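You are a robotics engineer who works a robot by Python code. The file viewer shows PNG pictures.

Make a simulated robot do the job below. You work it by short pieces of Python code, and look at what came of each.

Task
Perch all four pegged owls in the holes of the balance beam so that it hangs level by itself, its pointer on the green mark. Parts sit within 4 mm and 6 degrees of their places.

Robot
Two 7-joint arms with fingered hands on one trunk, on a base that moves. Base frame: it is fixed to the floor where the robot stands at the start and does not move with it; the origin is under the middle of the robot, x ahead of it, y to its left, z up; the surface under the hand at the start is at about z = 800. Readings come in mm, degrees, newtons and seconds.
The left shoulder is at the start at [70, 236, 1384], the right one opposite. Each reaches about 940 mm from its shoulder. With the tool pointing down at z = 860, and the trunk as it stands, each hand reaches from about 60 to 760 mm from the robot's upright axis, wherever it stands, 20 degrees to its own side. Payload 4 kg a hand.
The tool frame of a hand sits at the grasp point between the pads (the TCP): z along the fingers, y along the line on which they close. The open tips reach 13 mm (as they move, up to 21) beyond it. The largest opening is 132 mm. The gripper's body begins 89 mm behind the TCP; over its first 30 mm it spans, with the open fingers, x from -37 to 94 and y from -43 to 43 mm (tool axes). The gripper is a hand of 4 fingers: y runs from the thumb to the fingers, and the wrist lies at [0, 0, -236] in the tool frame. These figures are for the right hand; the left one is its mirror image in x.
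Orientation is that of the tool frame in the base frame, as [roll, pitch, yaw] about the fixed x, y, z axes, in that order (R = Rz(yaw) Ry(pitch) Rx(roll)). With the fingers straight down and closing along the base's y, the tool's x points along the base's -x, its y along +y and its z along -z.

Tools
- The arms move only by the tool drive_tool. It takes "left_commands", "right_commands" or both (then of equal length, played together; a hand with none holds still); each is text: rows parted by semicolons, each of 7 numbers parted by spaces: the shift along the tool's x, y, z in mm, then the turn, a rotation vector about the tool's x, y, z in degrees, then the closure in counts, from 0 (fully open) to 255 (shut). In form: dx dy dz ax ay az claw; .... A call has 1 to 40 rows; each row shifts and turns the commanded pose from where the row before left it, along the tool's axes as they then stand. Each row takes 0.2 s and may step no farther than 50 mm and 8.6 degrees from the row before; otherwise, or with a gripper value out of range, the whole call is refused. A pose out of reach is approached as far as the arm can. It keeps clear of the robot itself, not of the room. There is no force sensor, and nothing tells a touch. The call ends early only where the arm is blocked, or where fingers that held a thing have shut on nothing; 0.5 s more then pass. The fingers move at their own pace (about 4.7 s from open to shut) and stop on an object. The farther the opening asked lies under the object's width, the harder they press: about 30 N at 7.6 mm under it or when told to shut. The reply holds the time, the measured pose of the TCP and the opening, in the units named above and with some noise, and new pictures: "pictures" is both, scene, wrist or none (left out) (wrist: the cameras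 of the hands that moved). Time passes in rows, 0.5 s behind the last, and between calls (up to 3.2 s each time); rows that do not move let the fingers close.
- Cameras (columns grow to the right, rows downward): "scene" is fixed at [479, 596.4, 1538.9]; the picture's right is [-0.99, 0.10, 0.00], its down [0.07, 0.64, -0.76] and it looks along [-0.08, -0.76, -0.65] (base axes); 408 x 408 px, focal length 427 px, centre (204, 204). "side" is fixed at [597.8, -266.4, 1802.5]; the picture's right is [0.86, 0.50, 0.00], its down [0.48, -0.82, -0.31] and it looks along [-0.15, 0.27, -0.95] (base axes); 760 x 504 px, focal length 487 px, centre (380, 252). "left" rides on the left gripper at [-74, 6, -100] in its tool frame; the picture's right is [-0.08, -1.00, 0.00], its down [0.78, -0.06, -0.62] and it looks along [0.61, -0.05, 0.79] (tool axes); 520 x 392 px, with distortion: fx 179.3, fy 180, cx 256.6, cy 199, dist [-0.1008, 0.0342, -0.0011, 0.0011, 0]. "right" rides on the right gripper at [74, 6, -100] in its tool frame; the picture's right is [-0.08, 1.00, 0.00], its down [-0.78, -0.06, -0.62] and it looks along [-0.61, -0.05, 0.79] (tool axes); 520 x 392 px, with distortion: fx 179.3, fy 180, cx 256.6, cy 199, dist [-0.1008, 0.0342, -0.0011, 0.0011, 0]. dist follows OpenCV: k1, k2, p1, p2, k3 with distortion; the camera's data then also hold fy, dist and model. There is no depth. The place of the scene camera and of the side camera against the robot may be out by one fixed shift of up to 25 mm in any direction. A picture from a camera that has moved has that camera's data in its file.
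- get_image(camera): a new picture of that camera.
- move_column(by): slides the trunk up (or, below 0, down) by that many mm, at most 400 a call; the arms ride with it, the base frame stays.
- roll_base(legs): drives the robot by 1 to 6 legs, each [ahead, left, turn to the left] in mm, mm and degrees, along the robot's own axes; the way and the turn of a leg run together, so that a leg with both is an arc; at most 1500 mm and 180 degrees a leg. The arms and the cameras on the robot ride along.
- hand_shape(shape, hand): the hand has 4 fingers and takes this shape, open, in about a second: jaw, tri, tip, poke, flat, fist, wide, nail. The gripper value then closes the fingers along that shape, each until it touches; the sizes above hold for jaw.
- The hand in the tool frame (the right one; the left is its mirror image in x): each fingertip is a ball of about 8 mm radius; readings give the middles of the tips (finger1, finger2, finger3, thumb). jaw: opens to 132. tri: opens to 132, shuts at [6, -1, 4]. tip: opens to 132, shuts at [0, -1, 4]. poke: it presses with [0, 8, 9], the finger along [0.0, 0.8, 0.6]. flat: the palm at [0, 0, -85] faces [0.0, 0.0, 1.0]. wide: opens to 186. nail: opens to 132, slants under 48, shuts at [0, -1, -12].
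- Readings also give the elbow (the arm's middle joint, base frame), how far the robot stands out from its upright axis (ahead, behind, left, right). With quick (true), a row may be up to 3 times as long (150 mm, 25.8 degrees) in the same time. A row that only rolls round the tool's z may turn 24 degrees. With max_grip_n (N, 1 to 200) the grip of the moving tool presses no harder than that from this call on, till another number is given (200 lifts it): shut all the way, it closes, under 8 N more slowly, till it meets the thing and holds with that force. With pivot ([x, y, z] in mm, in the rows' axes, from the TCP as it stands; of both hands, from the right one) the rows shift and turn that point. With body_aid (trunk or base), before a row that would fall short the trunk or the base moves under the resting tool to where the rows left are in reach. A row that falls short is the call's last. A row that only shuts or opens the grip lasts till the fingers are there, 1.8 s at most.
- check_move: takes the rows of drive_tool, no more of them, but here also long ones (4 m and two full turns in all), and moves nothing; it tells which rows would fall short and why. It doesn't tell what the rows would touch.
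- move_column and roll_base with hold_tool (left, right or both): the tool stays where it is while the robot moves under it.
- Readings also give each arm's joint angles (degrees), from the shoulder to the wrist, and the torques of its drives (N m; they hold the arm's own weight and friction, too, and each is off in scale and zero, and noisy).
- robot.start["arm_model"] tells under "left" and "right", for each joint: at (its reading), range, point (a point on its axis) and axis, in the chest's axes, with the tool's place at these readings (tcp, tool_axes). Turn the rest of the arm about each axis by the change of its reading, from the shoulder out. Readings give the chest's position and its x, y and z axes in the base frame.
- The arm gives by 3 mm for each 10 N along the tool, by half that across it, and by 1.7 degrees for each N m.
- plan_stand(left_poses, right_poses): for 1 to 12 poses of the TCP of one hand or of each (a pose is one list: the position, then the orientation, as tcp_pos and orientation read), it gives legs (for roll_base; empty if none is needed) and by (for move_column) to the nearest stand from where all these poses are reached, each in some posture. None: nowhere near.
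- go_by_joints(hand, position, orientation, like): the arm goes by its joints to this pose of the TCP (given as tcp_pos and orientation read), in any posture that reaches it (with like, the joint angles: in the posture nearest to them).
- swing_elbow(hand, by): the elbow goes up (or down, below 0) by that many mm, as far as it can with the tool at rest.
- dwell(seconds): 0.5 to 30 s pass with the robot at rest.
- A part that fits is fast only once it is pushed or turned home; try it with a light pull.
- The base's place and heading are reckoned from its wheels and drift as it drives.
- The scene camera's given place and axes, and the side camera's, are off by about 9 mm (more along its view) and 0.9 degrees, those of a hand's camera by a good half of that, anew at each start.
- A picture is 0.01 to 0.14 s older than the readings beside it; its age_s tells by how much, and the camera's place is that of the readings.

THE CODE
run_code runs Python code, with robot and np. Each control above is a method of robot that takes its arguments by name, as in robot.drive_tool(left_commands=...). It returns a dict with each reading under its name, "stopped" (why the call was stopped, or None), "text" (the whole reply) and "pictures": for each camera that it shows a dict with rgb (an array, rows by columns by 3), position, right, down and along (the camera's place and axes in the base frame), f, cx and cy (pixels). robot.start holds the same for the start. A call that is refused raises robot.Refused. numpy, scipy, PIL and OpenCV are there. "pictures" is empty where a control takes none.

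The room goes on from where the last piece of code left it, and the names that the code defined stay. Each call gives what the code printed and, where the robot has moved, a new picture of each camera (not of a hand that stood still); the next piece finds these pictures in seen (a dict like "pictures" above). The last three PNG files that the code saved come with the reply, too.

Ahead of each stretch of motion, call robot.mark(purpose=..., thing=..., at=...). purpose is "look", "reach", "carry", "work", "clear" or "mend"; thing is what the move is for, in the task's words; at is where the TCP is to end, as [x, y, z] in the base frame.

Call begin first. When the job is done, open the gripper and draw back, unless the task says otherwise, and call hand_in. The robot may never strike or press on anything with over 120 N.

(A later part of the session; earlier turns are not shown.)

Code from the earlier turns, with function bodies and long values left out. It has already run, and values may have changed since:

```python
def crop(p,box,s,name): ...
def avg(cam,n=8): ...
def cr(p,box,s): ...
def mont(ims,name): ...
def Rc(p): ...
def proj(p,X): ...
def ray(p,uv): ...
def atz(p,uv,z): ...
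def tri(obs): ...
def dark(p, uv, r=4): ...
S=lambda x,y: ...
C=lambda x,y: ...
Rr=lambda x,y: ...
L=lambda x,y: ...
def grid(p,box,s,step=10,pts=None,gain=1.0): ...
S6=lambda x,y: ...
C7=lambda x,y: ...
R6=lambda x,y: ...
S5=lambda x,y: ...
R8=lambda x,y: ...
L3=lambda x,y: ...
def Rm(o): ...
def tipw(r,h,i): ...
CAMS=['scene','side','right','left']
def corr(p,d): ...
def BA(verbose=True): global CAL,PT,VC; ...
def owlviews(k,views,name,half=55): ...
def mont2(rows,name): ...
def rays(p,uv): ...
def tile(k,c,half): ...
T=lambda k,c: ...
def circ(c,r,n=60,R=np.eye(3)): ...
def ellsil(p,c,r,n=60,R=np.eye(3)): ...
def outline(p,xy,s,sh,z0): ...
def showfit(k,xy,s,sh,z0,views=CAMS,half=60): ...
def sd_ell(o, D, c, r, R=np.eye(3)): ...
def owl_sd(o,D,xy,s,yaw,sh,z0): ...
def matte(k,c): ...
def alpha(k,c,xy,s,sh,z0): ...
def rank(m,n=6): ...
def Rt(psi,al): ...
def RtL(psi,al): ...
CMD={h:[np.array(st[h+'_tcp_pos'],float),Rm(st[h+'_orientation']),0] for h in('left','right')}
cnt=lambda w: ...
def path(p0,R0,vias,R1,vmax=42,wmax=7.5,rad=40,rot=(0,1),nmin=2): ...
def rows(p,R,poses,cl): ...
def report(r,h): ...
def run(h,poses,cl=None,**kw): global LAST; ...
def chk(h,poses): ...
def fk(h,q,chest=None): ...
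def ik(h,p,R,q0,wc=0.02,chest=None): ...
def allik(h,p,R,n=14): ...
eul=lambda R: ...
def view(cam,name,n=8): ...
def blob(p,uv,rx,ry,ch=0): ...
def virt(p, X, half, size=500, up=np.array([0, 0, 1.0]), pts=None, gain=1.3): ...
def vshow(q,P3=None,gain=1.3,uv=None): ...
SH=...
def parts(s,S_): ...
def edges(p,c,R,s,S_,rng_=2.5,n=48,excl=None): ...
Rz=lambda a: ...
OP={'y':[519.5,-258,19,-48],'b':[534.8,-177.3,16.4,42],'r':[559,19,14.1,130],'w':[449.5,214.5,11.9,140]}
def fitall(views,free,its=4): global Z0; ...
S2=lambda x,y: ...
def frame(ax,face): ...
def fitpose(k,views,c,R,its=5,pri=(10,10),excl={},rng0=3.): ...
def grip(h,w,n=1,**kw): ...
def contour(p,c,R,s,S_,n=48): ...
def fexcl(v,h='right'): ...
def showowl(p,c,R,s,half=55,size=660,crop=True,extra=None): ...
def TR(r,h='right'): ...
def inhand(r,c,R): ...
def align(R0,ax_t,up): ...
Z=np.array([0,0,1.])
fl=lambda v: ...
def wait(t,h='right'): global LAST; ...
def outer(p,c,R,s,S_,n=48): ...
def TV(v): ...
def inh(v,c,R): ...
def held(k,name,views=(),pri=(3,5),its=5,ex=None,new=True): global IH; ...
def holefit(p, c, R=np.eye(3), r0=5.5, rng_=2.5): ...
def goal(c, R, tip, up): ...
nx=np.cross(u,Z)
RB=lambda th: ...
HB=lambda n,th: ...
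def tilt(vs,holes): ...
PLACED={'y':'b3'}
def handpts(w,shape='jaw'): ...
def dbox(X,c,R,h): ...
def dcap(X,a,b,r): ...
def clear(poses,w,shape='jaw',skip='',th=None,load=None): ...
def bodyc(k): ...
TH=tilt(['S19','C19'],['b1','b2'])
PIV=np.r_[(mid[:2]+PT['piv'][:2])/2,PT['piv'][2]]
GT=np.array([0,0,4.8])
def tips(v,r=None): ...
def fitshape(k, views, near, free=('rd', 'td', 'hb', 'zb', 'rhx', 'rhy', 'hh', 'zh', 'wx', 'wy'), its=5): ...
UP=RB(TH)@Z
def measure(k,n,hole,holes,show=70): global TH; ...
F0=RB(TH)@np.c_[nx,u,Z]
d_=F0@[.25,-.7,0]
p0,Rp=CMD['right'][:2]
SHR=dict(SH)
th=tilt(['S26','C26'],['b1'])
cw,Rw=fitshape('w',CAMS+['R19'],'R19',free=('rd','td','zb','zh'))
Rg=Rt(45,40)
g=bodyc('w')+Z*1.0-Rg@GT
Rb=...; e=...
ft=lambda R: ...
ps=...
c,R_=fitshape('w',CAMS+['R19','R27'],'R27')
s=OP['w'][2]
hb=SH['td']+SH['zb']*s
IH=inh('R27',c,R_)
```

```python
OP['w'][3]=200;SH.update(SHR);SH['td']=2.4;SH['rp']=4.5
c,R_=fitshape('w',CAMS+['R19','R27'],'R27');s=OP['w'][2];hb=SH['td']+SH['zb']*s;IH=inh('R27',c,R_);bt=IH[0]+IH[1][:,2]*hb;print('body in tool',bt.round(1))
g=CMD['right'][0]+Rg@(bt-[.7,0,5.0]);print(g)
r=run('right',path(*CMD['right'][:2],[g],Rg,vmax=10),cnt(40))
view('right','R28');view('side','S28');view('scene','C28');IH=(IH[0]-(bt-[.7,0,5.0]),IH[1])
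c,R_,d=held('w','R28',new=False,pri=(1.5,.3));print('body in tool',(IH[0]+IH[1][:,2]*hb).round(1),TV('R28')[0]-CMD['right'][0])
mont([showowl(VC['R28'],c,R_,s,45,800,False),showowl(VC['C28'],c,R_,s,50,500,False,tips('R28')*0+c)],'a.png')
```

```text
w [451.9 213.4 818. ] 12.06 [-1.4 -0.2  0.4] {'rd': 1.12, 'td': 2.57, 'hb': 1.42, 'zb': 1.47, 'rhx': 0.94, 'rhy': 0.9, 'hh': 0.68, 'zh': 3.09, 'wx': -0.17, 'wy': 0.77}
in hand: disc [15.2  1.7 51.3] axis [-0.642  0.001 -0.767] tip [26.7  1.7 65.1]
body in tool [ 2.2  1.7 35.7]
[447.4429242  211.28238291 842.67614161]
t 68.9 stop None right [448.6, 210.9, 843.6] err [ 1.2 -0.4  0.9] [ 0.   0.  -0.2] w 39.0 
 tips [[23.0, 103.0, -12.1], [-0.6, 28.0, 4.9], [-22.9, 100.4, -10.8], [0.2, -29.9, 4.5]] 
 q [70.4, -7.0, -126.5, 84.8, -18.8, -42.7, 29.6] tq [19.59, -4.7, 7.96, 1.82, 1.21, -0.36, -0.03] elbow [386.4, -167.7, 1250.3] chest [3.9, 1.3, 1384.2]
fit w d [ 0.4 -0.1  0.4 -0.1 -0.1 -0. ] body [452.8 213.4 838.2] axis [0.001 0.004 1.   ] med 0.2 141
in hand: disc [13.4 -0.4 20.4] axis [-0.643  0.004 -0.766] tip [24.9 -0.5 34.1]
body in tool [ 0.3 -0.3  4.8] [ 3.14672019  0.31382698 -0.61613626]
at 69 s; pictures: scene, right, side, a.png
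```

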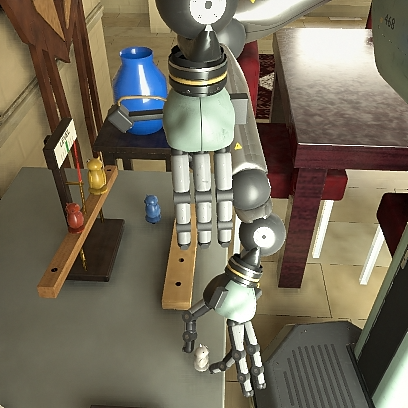

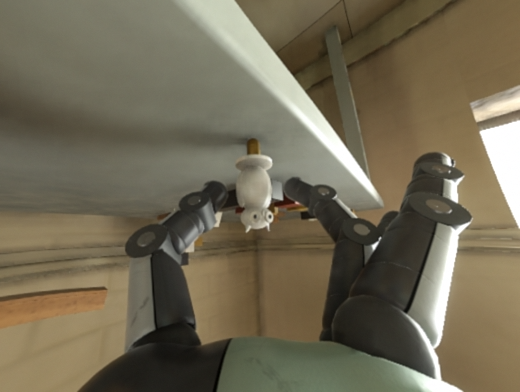

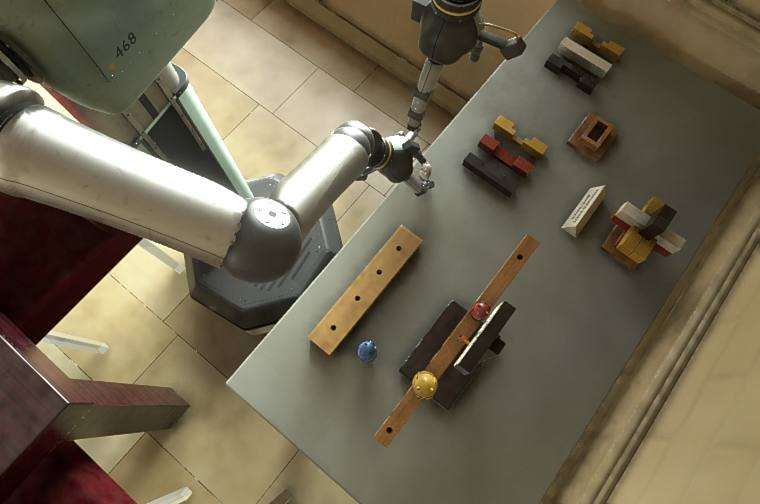

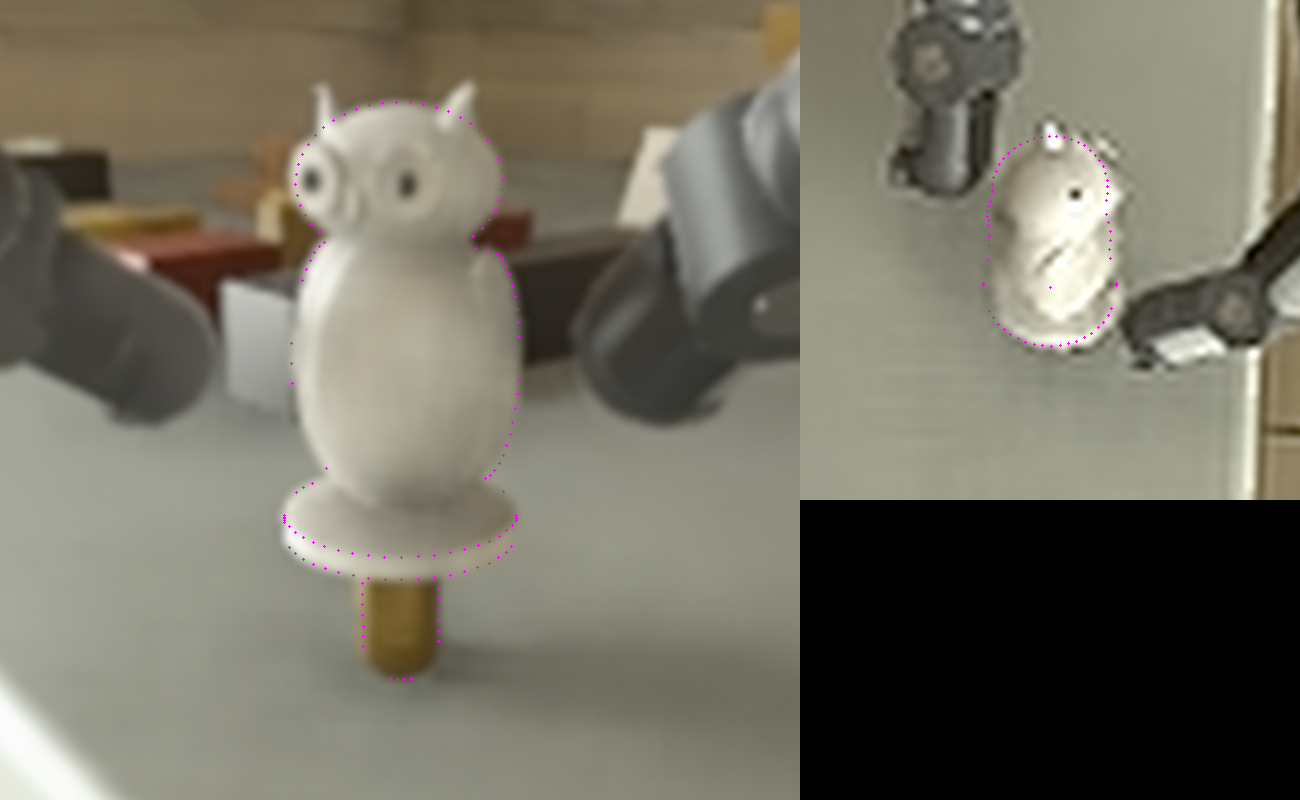

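```python
r=grip('right',0);r=wait(0.8)
c,R_,d=held('w','R29');print('body in tool',(IH[0]+IH[1][:,2]*hb).round(1),d)
ims=[showowl(VC['R29'],c,R_,s,45,600,False)]
if 17<r['right_width']<26 and d<2.5:
    Rp=align(RB(TH)@Rt(40,40),IH[1][:,2],UP)
    robot.mark(purpose='carry',thing='white owl',at=fl(HB('b4',TH)-Rp@IH[0]))
    g=CMD['right'][0].copy()
    r=run('right',path(*CMD['right'][:2],[g+Z*16],CMD['right'][1],vmax=8))
    c,R_,d=held('w','R30');print('body in tool',(IH[0]+IH[1][:,2]*hb).round(1),d)
    ims.append(showowl(VC['R30'],c,R_,s,45,600,False))
    Rp=align(RB(TH)@Rt(40,40),IH[1][:,2],UP);tp=HB('b4',TH)+UP*(SH['L']+14)-Rp@IH[0];print(tp)
    ps=path(*CMD['right'][:2],[g+[0,-15,85],[520,-60,1000],[575,-265,1005],tp+UP*30-nx*8,tp],Rp,vmax=38,wmax=5,rad=70,rot=(.05,.85))
    clear(ps,22,'tip','w',load='w');print(len(ps))
mont(ims,'a.png')
```

```text
t 70.6 stop None right [448.7, 210.7, 843.6] err [ 1.3 -0.6  0.9] [ 0.   0.  -0.2] w 19.4 
 tips [[23.1, 90.3, -3.5], [0.3, 16.1, 5.0], [-23.1, 89.9, -1.9], [0.2, -18.7, 3.1]] 
 q [70.4, -6.9, -126.5, 84.8, -18.8, -42.7, 29.6] tq [18.73, -5.22, 8.08, 1.46, 1.12, -0.37, -0.01] elbow [385.7, -168.1, 1253.8] chest [4.0, 1.2, 1384.2]
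t 71.4 stop None right [448.7, 210.7, 843.6] err [ 1.3 -0.6  0.9] [ 0.   0.  -0.2] w 19.4 
 tips [[23.0, 81.5, 2.7], [0.3, 16.1, 5.0], [-23.3, 88.1, 0.8], [0.2, -18.7, 3.1]] 
 q [70.4, -6.9, -126.5, 84.8, -18.8, -42.7, 29.6] tq [19.18, -5.09, 8.17, 1.58, 1.1, -0.34, 0.02] elbow [385.8, -169.7, 1253.5] chest [4.0, 1.3, 1384.2]
fit w d [-0.8  0.4 -0.2 -0.3 -1.1  0.1] body [452.  213.7 838. ] axis [-0.02  0.01  1.  ] med 0.17 127
in hand: disc [13.6  0.1 20.5] axis [-0.635  0.022 -0.773] tip [24.9 -0.3 34.3]
body in tool [0.7 0.6 4.8] 0.5505585825919381
t 72.7 stop None right [448.1, 212.1, 859.7] err [0.7 0.8 1. ] [ 0.   0.  -0.2] w 19.4 
 tips [[23.1, 77.9, 4.6], [0.3, 16.1, 5.0], [-23.3, 88.1, 0.8], [0.2, -18.7, 3.1]] 
 q [71.5, -6.1, -124.4, 87.2, -21.5, -43.5, 30.5] tq [20.05, -4.56, 8.25, 1.71, 1.06, -0.49, 0.05] elbow [388.6, -173.5, 1260.2] chest [4.0, 1.2, 1384.2]
fit w d [-0.   0.1 -0.  -0.1 -0.1 -1. ] body [449.2 214.1 853.3] axis [-0.021  0.012  1.   ] med 0.18 125
in hand: disc [13.6  0.1 20.5] axis [-0.635  0.024 -0.772] tip [24.9 -0.3 34.3]
body in tool [0.7 0.6 4.8] 0.021436185957306467
[ 638.32223299 -287.70623312  950.29179298]
{'beam': 14, 'table': 28, 'lefthand': 39, 'y': 47, 'b': 68}
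19
at 73 s; pictures: scene, right, side, a.png
```

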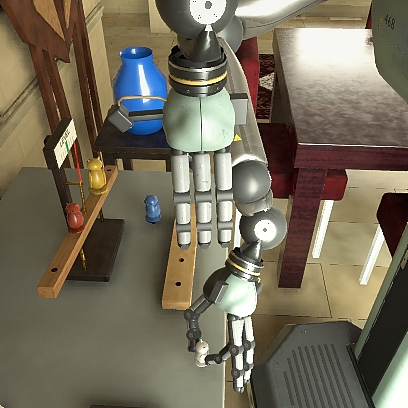

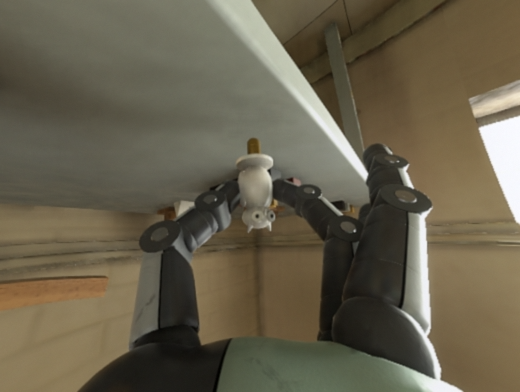

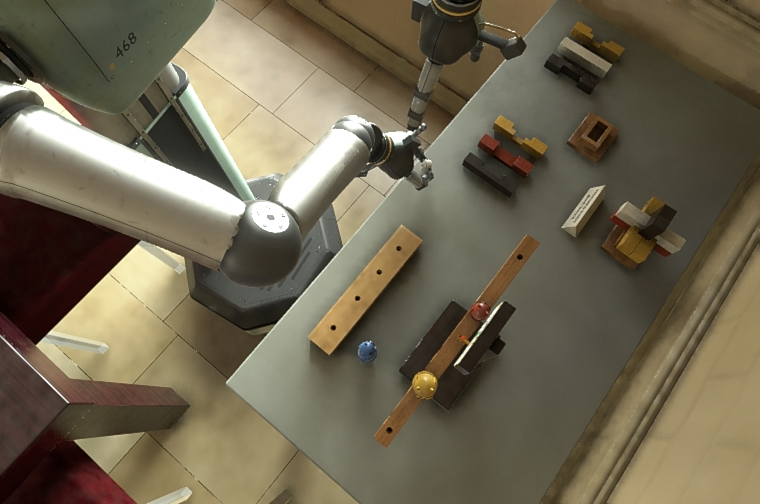

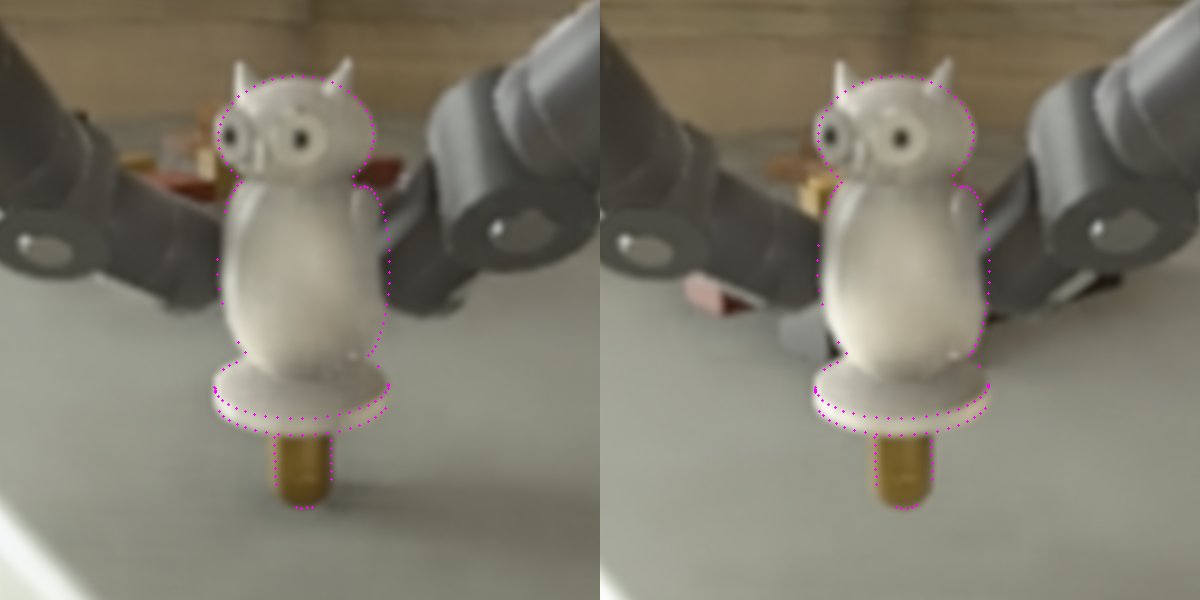

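```python
ps=path(*CMD['right'][:2],[g+[0,-20,80],[515,-60,995],[575,-265,1003],tp+UP*30-nx*8,tp],Rp,vmax=34,wmax=5,rad=70,rot=(.05,.85));clear(ps,22,'tip','w',load='w')
r=run('right',ps)
c,R_=measure('w',31,'b4',['b1'],60)
hc,hr=holefit(VC['R31'],HB('b4',TH),F0);print((hc-HB('b4',TH))@F0,hr,'rel',((c-R_[:,2]*SH['L']-hc)@F0).round(2))
```

```text
{'beam': 14, 'table': 26, 'lefthand': 43, 'y': 47, 'b': 68}
t 77.8 stop None right [638.5, -288.1, 950.9] err [ 0.2 -0.4  0.6] [ 0.12 -0.16 -0.31] w 19.4 
 tips [[23.1, 77.9, 4.6], [0.3, 16.1, 5.0], [-23.3, 88.1, 0.8], [0.2, -18.7, 3.1]] 
 q [84.1, 59.9, -123.3, 87.8, -6.3, 12.6, -4.3] tq [20.26, -0.05, 9.07, 0.28, 1.55, 0.17, 0.01] elbow [263.3, -523.8, 1346.2] chest [5.2, -1.1, 1383.3]
fit w d [ 0.7  0.6 -0.3  0.3  0.3  0.4] body [ 640.9 -285.8  945.7] axis [-0.018 -0.166  0.986] med 0.2 124
in hand: disc [13.2  0.3 21.4] axis [-0.636  0.015 -0.771] tip [24.6 -0.  35.2]
tilt 8.9 [9.08] [ 0.17  0.14  0.17 -0.09]
slip 0.92 tip-hole (beam axes) [ 0.88 -0.59 13.28] axis [ 0.006 -0.008  1.   ] arm err [ 0.3 -1.5 -0.5]
fit w d [-1.2  0.6  0.6 -0.   0.   0. ] body [ 639.8 -285.3  946.3] axis [-0.018 -0.165  0.986] med 0.33 109
fixed cams [-0.36 -0.13 13.8 ]
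[-0.04973064 -0.54208049  0.        ] 5.2499784031015295 rel [ 0.93 -0.05 13.28]
at 78 s; pictures: scene, right, side, a.png
```

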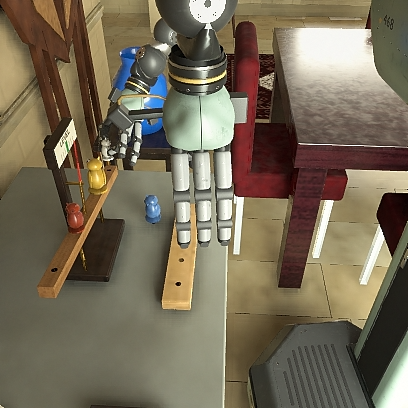

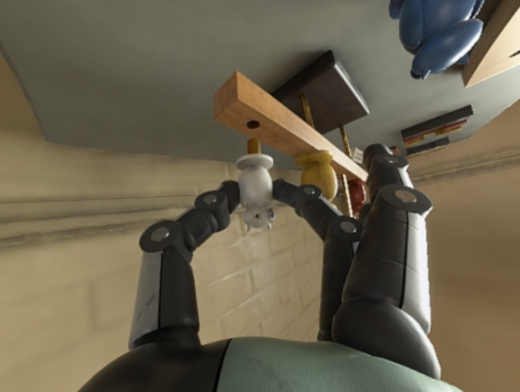

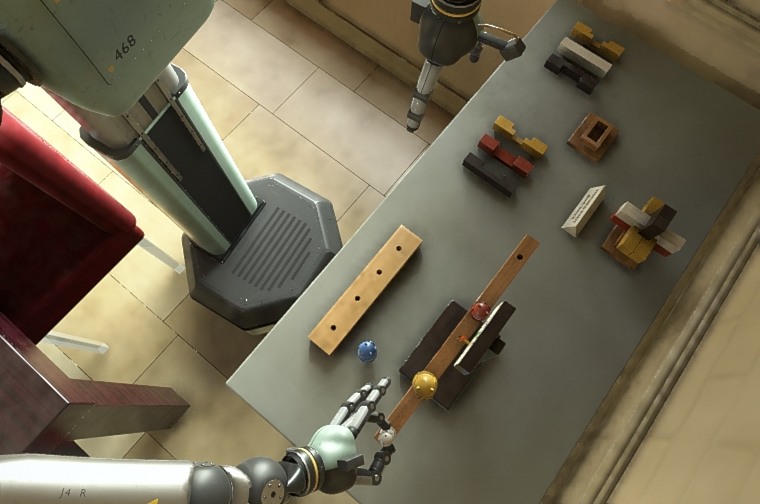

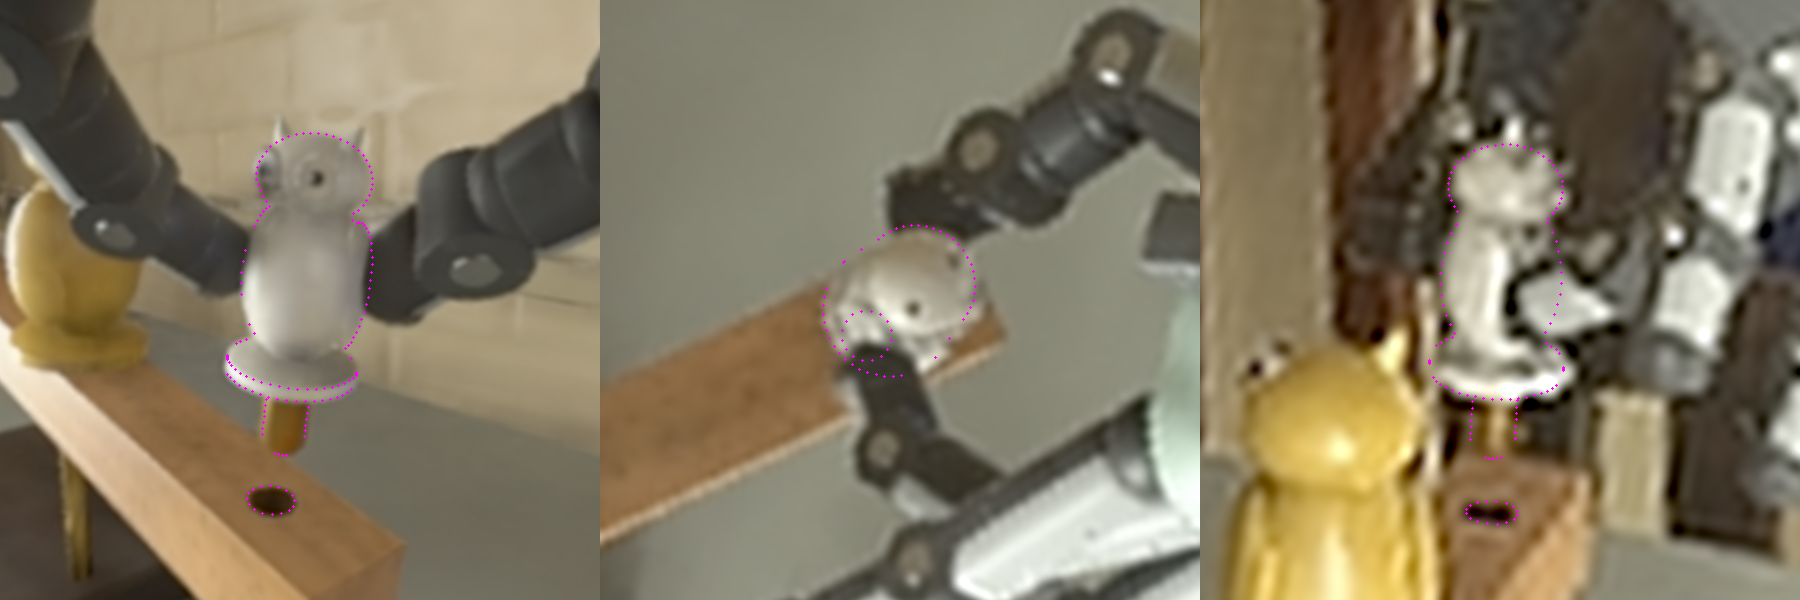

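```python
p0=CMD['right'][0];d_=F0@[-.35,.35,0];Rp=CMD['right'][1]
r=run('right',path(p0,Rp,[p0+d_-UP*5,p0+d_-UP*17.5],Rp,vmax=4.5,rad=2))
c,R_=measure('w',32,'b4',['b1'],50)
if np.linalg.norm(IH[0]-[13.4,.2,21])<1.3:
    r=run('right',path(*CMD['right'][:2],[p0+d_-UP*30],Rp,vmax=5))
    c,R_=measure('w',33,'b4',['b1'],50)
```

```text
t 79.3 stop None right [638.3, -284.0, 933.7] err [-0.1  0.6  0.6] [ 0.12 -0.16 -0.31] w 19.4 
 tips [[23.1, 77.9, 4.6], [0.3, 16.1, 5.0], [-23.3, 88.1, 0.8], [0.2, -18.7, 3.1]] 
 q [81.3, 58.3, -122.9, 85.9, -4.3, 12.5, -4.5] tq [19.79, 0.7, 8.63, -0.21, 1.72, 0.13, -0.02] elbow [268.8, -517.5, 1334.6] chest [5.2, -1.1, 1383.3]
fit w d [ 0.3  0.2 -0.1  0.9  0.1 -0.5] body [ 641.8 -281.1  928. ] axis [-0.018 -0.18   0.984] med 0.15 114
in hand: disc [12.9  0.5 21.8] axis [-0.629  0.003 -0.777] tip [24.2  0.4 35.7]
tilt 8.9 [9.07] [ 0.17  0.14  0.16 -0.08]
slip 0.59 tip-hole (beam axes) [ 0.97  1.89 -4.93] axis [ 0.008 -0.022  1.   ] arm err [ 0.8 -0.1 -0.9]
fit w d [-1.4 -1.1  0.8  0.  -0.1 -0. ] body [ 640.4 -282.2  928.9] axis [-0.02  -0.18   0.984] med 0.27 104
fixed cams [-0.19  0.75 -3.93]
t 80.4 stop None right [638.7, -283.3, 921.5] err [-0.  -0.7  0.8] [ 0.12 -0.16 -0.31] w 19.4 
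 tips [[23.1, 77.9, 4.6], [0.3, 16.1, 5.0], [-23.3, 88.1, 0.8], [0.2, -18.7, 3.1]] 
 q [79.5, 57.2, -122.6, 84.3, -3.1, 12.6, -4.7] tq [19.71, 0.73, 8.75, -0.22, 1.75, 0.3, -0.02] elbow [274.3, -515.2, 1327.5] chest [5.3, -1.0, 1383.3]
fit w d [-0.2 -0.1  0.1 -0.4 -0.4  3.3] body [ 641.1 -280.   916.3] axis [-0.014 -0.175  0.984] med 0.18 114
in hand: disc [13.2  0.5 21.5] axis [-0.634  0.005 -0.773] tip [24.5  0.4 35.4]
tilt 8.9 [9.08] [ 0.17  0.14  0.17 -0.09]
slip 0.37 tip-hole (beam axes) [  0.06   0.79 -16.64] axis [ 0.012 -0.017  1.   ] arm err [ 0.1 -0.9 -0.3]
fit w d [-0.8 -0.7  0.3  0.   0.   0. ] body [ 640.4 -280.7  916.7] axis [-0.014 -0.175  0.984] med 0.3 106
fixed cams [ -0.62   0.1  -16.19]
at 80 s; pictures: scene, right, side, a.png
```

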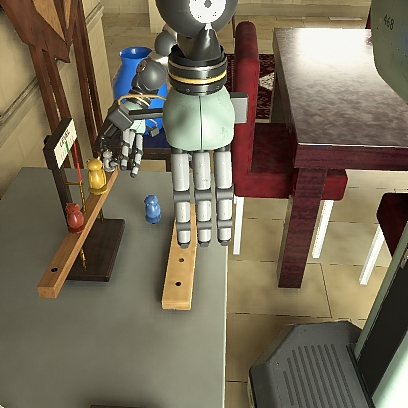

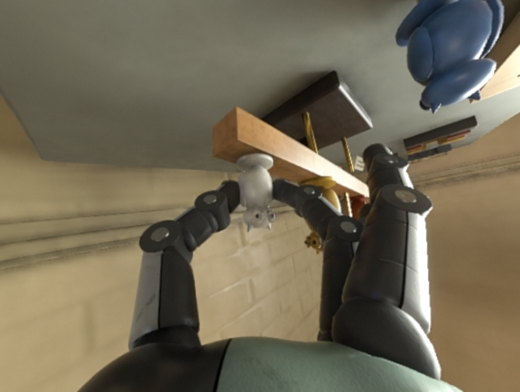

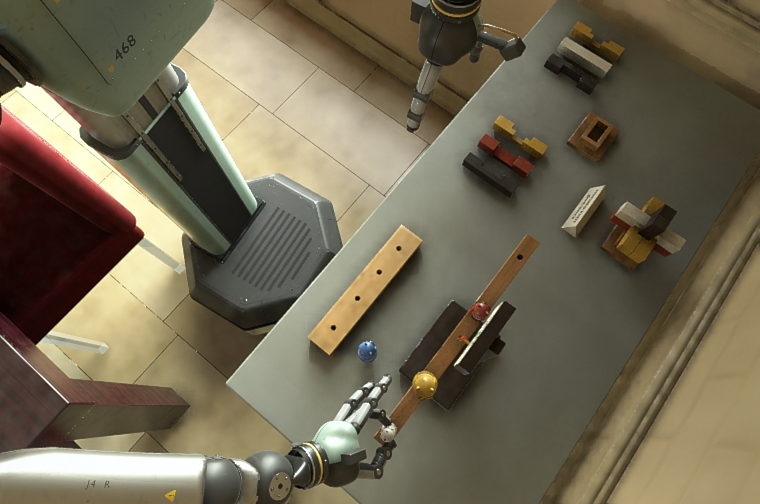

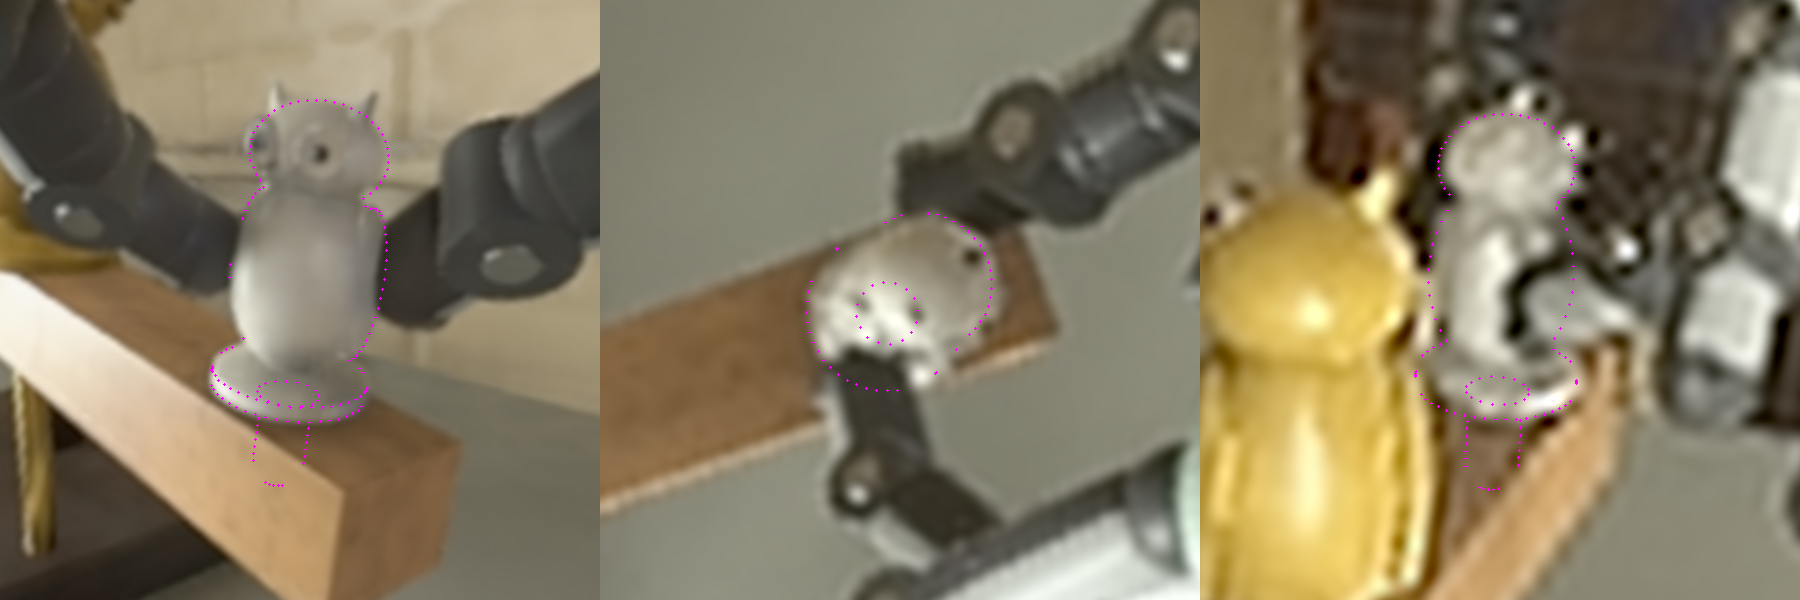

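```python
p0,Rp=CMD['right'][:2]
robot.mark(purpose='clear',thing='white owl',at=fl(p0-Rp[:,2]*50))
r=grip('right',52)
PLACED['w']='b4';SHW=dict(SH)
view('side','S34');view('scene','C34');view('right','R34');th=tilt(['S34','C34'],['b1'])
vs=['R34','S34','C34'];c,R_=fitpose('w',vs,c-UP*1.3,R_,4,pri=(1,2),excl={v:fexcl(v) for v in vs});print((c-HB('b4',th))@F0,R_[:,2]@F0)
mont([showowl(VC['R34'],c,R_,s,50,600,False)],'a.png')
SH.update(SHR);SH['td']=3.2;OP['b'][2]=16.8
Rg=Rt(5,40);g=bodyc('b')+Z*1.0-Rg@GT;print(g)
ps=path(p0,Rp,[p0-Rp[:,2]*62,[520,-240,965],g-95*Rg[:,2],g-36*Rg[:,2]],Rg,vmax=24,wmax=4.5,rad=45,rot=(.18,.75))
clear(ps,52,'tip');print(len(ps))
for i in range(0,len(ps),2): clear(ps[i:i+2],52,'tip')
Rb=RB(TH)@Rt(25,40);e=HB('b1',TH)+UP*29-Rb@GT
chk('right',ps+[(g,Rg),(g+Z*100,Rg),(np.array([590,0,1020]),Rb),(e+UP*60,Rb),(e,Rb),(PIV+RB(-TH)@(e-PIV),RB(-TH)@Rb)])
for psi in(10,25,35):
    Rb=RB(TH)@Rt(psi,40);e=HB('b1',TH)+UP*29-Rb@GT;print(psi);clear([(e+UP*h,Rb) for h in(0,20,40,60)],55,'tip','b')
```

```text
t 82.2 stop None right [638.9, -282.9, 921.4] err [ 0.2 -0.3  0.7] [ 0.12 -0.16 -0.31] w 51.8 
 tips [[22.8, 100.4, -10.8], [0.1, 34.0, 5.4], [-22.5, 99.2, -9.6], [0.2, -35.1, 3.8]] 
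 q [79.5, 57.2, -122.6, 84.3, -3.1, 12.6, -4.6] tq [19.49, 0.71, 8.05, 0.08, 1.54, 0.17, -0.03] elbow [274.3, -515.2, 1327.5] chest [5.1, -1.0, 1383.3]
tilt 8.9 [9.08] [ 0.17  0.13  0.17 -0.09]
fit w d [-0.3  0.3 -0.2 -1.3 -0.3 -0.3] body [ 640.9 -279.6  914.8] axis [-0.02  -0.153  0.988] med 0.3 254
[ 0.1721042   0.2937376  -0.42208405] [0.00186033 0.00360922 0.99999176]
[ 534.67088336 -177.333735    850.73425498]
{'w': 12, 'b': 14, 'beam': 20, 'rack': 38, 'y': 49, 'table': 63}
17
{'w': 12, 'beam': 20, 'b': 45, 'y': 49}
{'w': 23, 'beam': 46}
{'w': 32, 'beam': 61}
{'w': 50}
{'b': 59}
{'b': 50}
{'b': 39, 'rack': 69}
{'b': 17, 'rack': 43, 'table': 68}
{'b': 14, 'rack': 38, 'table': 63}
every row is in reach
right fingertips at the last pose, as now bent (base frame): [[628.0, 166.0, 952.0], [681.0, 117.0, 955.0], [662.0, 179.0, 980.0], [709.0, 54.0, 956.0]]
10
{'beam': 21, 'r': 23, 'lefthand': 27, 'sign': 32}
25
{'beam': 21, 'r': 28, 'sign': 32, 'lefthand': 66}
35
{'beam': 23, 'sign': 35, 'r': 36}
at 82 s; pictures: scene, right, side, a.png
```

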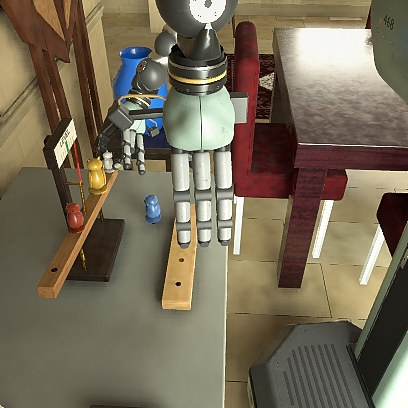

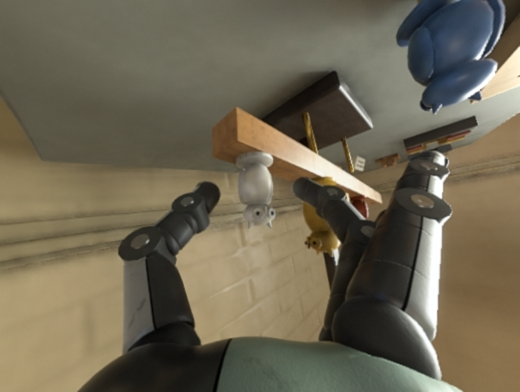

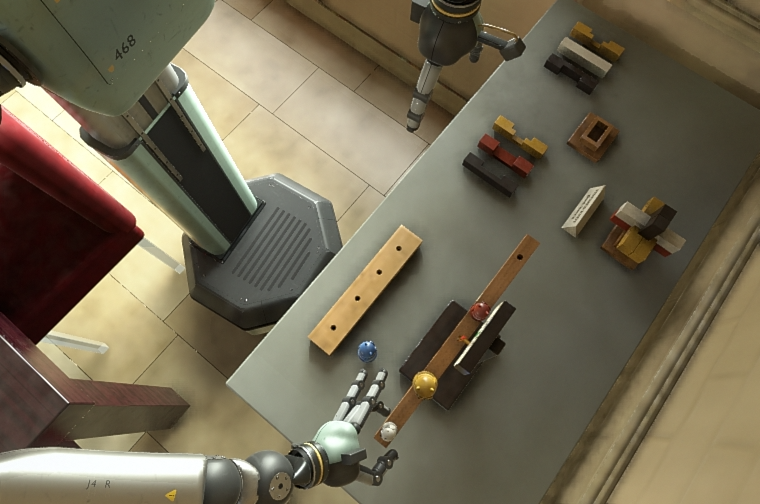

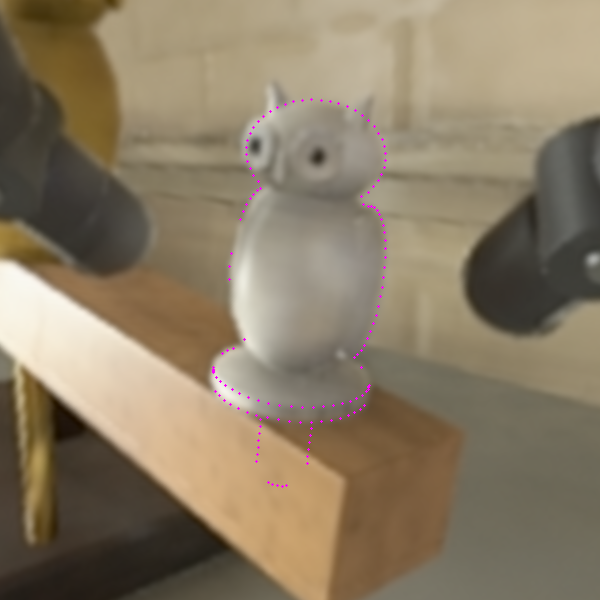

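```python
ps=path(p0,Rp,[p0-Rp[:,2]*62,[520,-240,965],g-95*Rg[:,2],g-40*Rg[:,2]],Rg,vmax=20,wmax=4,rad=45,rot=(.18,.72))
robot.mark(purpose='reach',thing='blue owl',at=fl(g))
r=run('right',ps)
view('right','R35');view('side','S35');view('scene','C35')
c,R_=fitshape('b',['C27','S27','R1','R35'],'R35');s=OP['b'][2];hb=SH['td']+SH['zb']*s;IH=inh('R35',c,R_);bt=IH[0]+IH[1][:,2]*hb;print('body in tool',bt.round(1),TV('R35')[0]-CMD['right'][0])
print({k:round(float(OP[k][2]),2) for k in OP},rank({k:OP[k][2]**3 for k in OP},3))
mont([showowl(VC['R35'],c,R_,s,55,800,False)],'a.png')
```

```text
t 87.1 stop None right [508.4, -179.7, 880.9] err [-0.7 -0.1 -0.5] [ 0.25 -0.18 -0.01] w 51.6 
 tips [[22.8, 100.4, -10.8], [0.1, 34.0, 5.4], [-22.5, 99.2, -9.6], [0.2, -35.1, 3.8]] 
 q [72.5, 46.4, -125.5, 115.4, -5.9, -58.1, 25.3] tq [17.42, 0.76, 6.69, 3.17, 1.18, -0.23, -0.07] elbow [310.0, -470.0, 1285.4] chest [4.4, 0.0, 1383.7]
b [ 537.6 -177.2  818. ] 16.71 [ 1.6 -0.8 -0.2] {'rd': 1.12, 'td': 3.34, 'hb': 1.41, 'zb': 1.5, 'rhx': 0.87, 'rhy': 0.92, 'hh': 0.65, 'zh': 3.17, 'wx': -0.16, 'wy': 0.76}
in hand: disc [18.3 -0.4 67.8] axis [-0.645  0.003 -0.764] tip [29.8 -0.5 81.5]
body in tool [-0.1 -0.3 46. ] [ 0.39597468 -0.77211082  0.02617385]
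{'y': 19.24, 'b': 16.71, 'r': 14.12, 'w': 12.06} [('bryw', np.float64(-1.6)), ('rybw', np.float64(7.7)), ('rywb', np.float64(-10.2))]
at 87 s; pictures: scene, right, side, a.png
```

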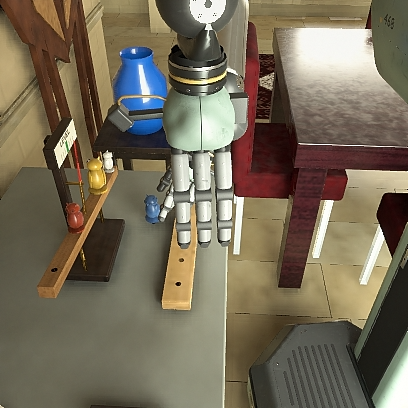

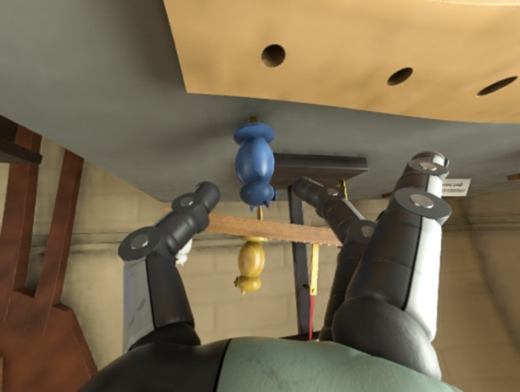

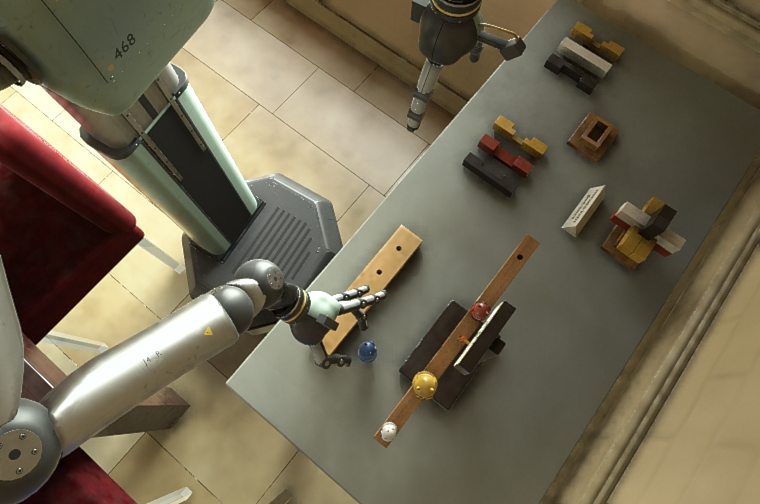

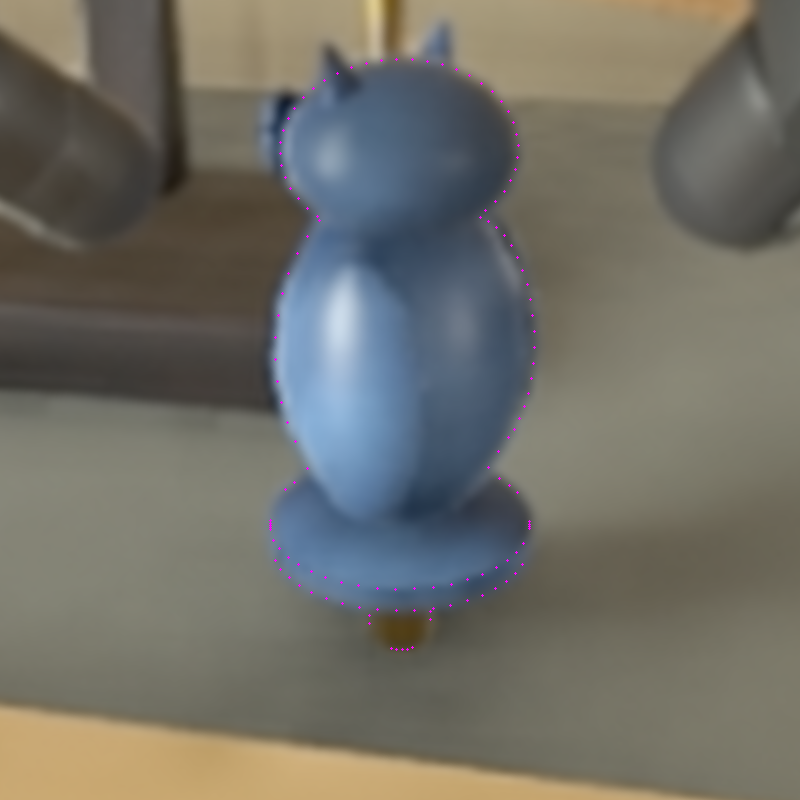

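```python
dl=bt-[.7,0,4.8];g=CMD['right'][0]+Rg@dl;print(g)
r=run('right',path(*CMD['right'][:2],[g],Rg,vmax=11))
IH=(IH[0]-dl,IH[1])
c,R_,d=held('b','R36',pri=(1.5,.3));bt=IH[0]+IH[1][:,2]*hb;print('body in tool',bt.round(1))
ims=[showowl(VC['R36'],c,R_,s,52,560,False)]
if abs(bt[1])<1.2 and d<2:
    r=grip('right',0);r=wait(0.8)
    c,R_,d=held('b','R37');print('body in tool',(IH[0]+IH[1][:,2]*hb).round(1),d);ims.append(showowl(VC['R37'],c,R_,s,52,560,False))
    if 26<r['right_width']<32.5 and d<2.5:
        Rp=align(RB(TH)@Rt(25,40),IH[1][:,2],UP)
        robot.mark(purpose='carry',thing='blue owl',at=fl(HB('b1',TH)-Rp@IH[0]))
        r=run('right',path(*CMD['right'][:2],[g+Z*16],Rg,vmax=8))
        c,R_,d=held('b','R38');print('body in tool',(IH[0]+IH[1][:,2]*hb).round(1),d);ims.append(showowl(VC['R38'],c,R_,s,52,560,False))
        Rp=align(RB(TH)@Rt(25,40),IH[1][:,2],UP);tp=HB('b1',TH)+UP*(SH['L']+14)-Rp@IH[0];print(tp)
        ps=path(*CMD['right'][:2],[g+[0,5,85],[595,10,1030],tp+UP*24-nx*25,tp],Rp,vmax=32,wmax=5,rad=70,rot=(.05,.75))
        clear(ps,29,'tip','b',load='b');print(len(ps))
mont(ims,'a.png')
```

```text
[ 536.10151779 -177.54774417  850.31647713]
t 88.6 stop None right [536.0, -175.8, 850.3] err [-0.1  1.7 -0. ] [ 0.32 -0.17  0.06] w 51.6 
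 tips [[22.8, 100.4, -10.8], [0.1, 34.0, 5.4], [-22.5, 99.2, -9.6], [0.2, -35.1, 3.8]] 
 q [69.8, 42.5, -124.4, 106.9, -4.8, -53.8, 25.2] tq [18.24, 1.03, 7.21, 3.17, 1.04, -0.23, 0.03] elbow [320.6, -450.8, 1274.7] chest [4.6, 0.1, 1383.7]
fit b d [ 0.1 -0.6  0.   0.   0.  -0. ] body [ 539.3 -176.8  845.7] axis [ 0.001 -0.001  1.   ] med 0.11 133
in hand: disc [19.  -0.6 26.6] axis [-0.645  0.002 -0.764] tip [30.6 -0.7 40.3]
body in tool [ 0.6 -0.6  4.8]
t 90.5 stop None right [535.9, -176.0, 850.5] err [-0.2  1.5  0.2] [ 0.25 -0.28 -0.01] w 28.6 
 tips [[23.2, 89.7, -2.2], [-0.8, 20.2, 4.3], [-22.9, 89.8, -2.4], [-0.4, -23.5, 2.8]] 
 q [69.8, 42.6, -124.5, 106.9, -4.7, -53.8, 25.1] tq [17.07, 0.72, 6.01, 2.98, 0.82, -0.11, -0.02] elbow [319.5, -451.1, 1272.2] chest [4.4, 0.1, 1383.7]
t 91.3 stop None right [535.8, -175.9, 850.4] err [-0.3  1.6  0.1] [ 0.32 -0.17  0.06] w 28.6 
 tips [[23.3, 78.0, 2.7], [-0.8, 20.2, 4.3], [-23.0, 81.1, 1.4], [-0.4, -23.5, 2.8]] 
 q [69.8, 42.6, -124.5, 106.9, -4.7, -53.8, 25.1] tq [16.84, 0.57, 6.22, 2.72, 0.74, -0.1, 0.02] elbow [319.5, -451.1, 1272.2] chest [4.4, 0.1, 1383.7]
fit b d [-1.5  0.3 -0.2 -0.3 -0.7  0.8] body [ 537.5 -176.6  845.6] axis [-0.012  0.004  1.   ] med 0.17 118
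in hand: disc [20.  -0.4 26. ] axis [-0.636  0.008 -0.772] tip [31.4 -0.5 39.8]
body in tool [ 1.9 -0.1  4. ] 1.1910968948290992
t 92.4 stop None right [536.0, -178.2, 867.2] err [-0.1 -0.7  0.9] [ 0.32 -0.17  0.06] w 28.6 
 tips [[23.3, 78.0, 2.7], [-0.8, 20.2, 4.3], [-22.8, 77.2, 4.2], [-0.4, -23.5, 2.8]] 
 q [71.7, 43.8, -123.8, 109.5, -7.9, -54.5, 27.0] tq [18.78, 0.51, 7.74, 2.88, 1.17, -0.39, 0.03] elbow [320.5, -454.2, 1283.6] chest [4.6, 0.0, 1383.4]
fit b d [ 0.3 -0.  -0.3 -0.   0.1 -0.4] body [ 537.9 -176.6  861.3] axis [-0.011  0.004  1.   ] med 0.15 119
in hand: disc [20.  -0.4 26.3] axis [-0.638  0.009 -0.77 ] tip [31.4 -0.6 40.1]
body in tool [ 1.8 -0.2  4.4] 0.34353842843667465
[ 692.58511935   84.26717838 1019.43875948]
{'beam': 14, 'table': 25, 'sign': 34, 'rack': 36, 'r': 45, 'base': 53, 'rod': 56, 'lefthand': 65, 'y': 70}
15
at 92 s; pictures: scene, right, side, a.png
```

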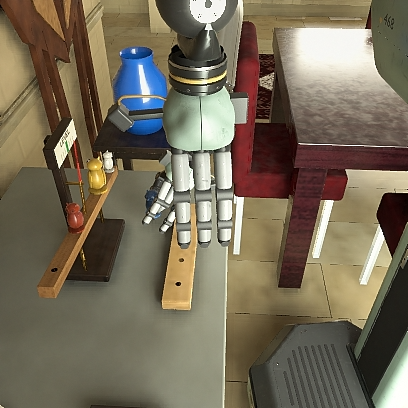

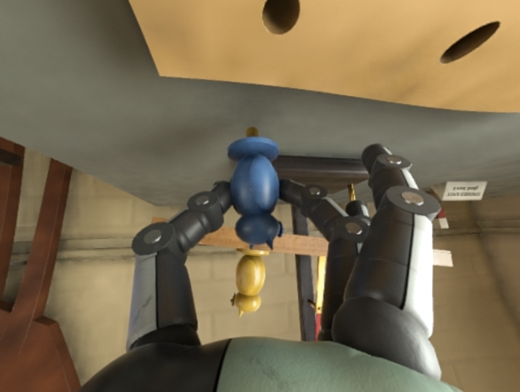

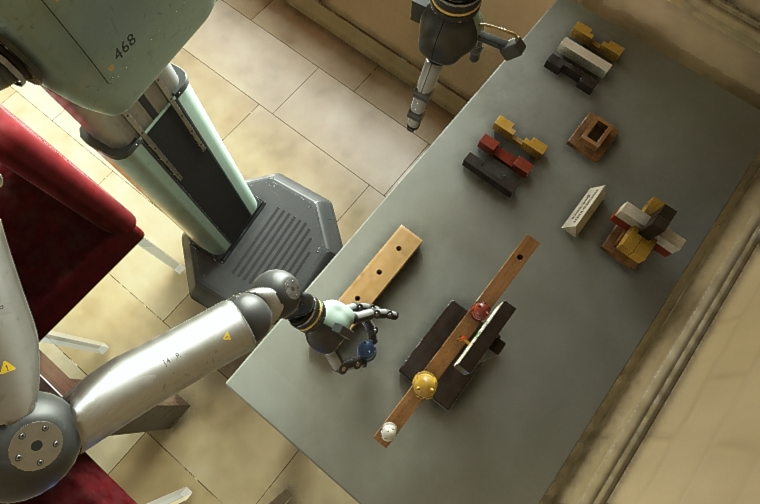

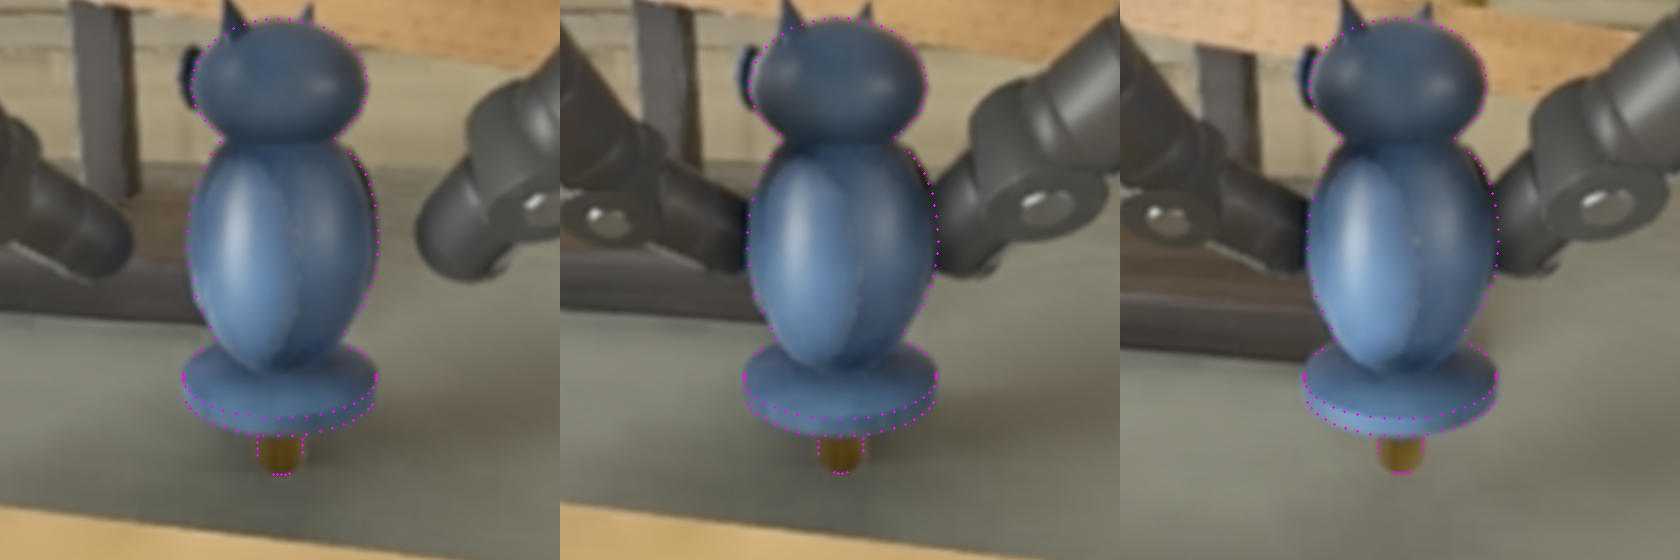

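```python
r=run('right',ps)
c,R_=measure('b',39,'b1',[],65)
hc,hr=holefit(VC['R39'],HB('b1',TH),F0);print((hc-HB('b1',TH))@F0,hr,'rel',((c-R_[:,2]*SH['L']-hc)@F0).round(2))
```

```text
t 96.5 stop None right [693.3, 83.3, 1020.8] err [ 0.7 -1.   1.4] [-0.08 -0.04 -0.33] w 28.6 
 tips [[23.3, 78.0, 2.7], [-0.8, 20.2, 4.3], [-22.8, 77.2, 4.2], [-0.4, -23.5, 2.8]] 
 q [81.9, 15.4, -103.5, 82.7, -31.6, -28.2, 32.6] tq [26.38, -1.79, 10.5, 0.43, 1.58, -0.27, -0.03] elbow [409.8, -296.3, 1329.1] chest [5.6, -0.4, 1384.6]
fit b d [-0.1 -0.1  0.1  0.1 -0.1  0.8] body [ 696.4   84.7 1014.6] axis [-0.025 -0.155  0.988] med 0.21 118
in hand: disc [20.1 -0.4 26.2] axis [-0.637  0.008 -0.771] tip [31.5 -0.6 40. ]
slip 0.16 tip-hole (beam axes) [ 2.63 -0.55 13.59] axis [-0.003  0.001  1.   ] arm err [ 2.5 -0.6 -0.6]
fit b d [-2.6  1.8  3.2 -0.  -0.  -0. ] body [ 693.8   86.4 1017.7] axis [-0.025 -0.155  0.988] med 0.39 94
fixed cams [-0.16  1.31 16.5 ]
[-0.35026942 -1.42646214 -0.        ] 5.248283323514853 rel [ 2.98  0.88 13.59]
at 97 s; pictures: scene, right, side, a.png
```

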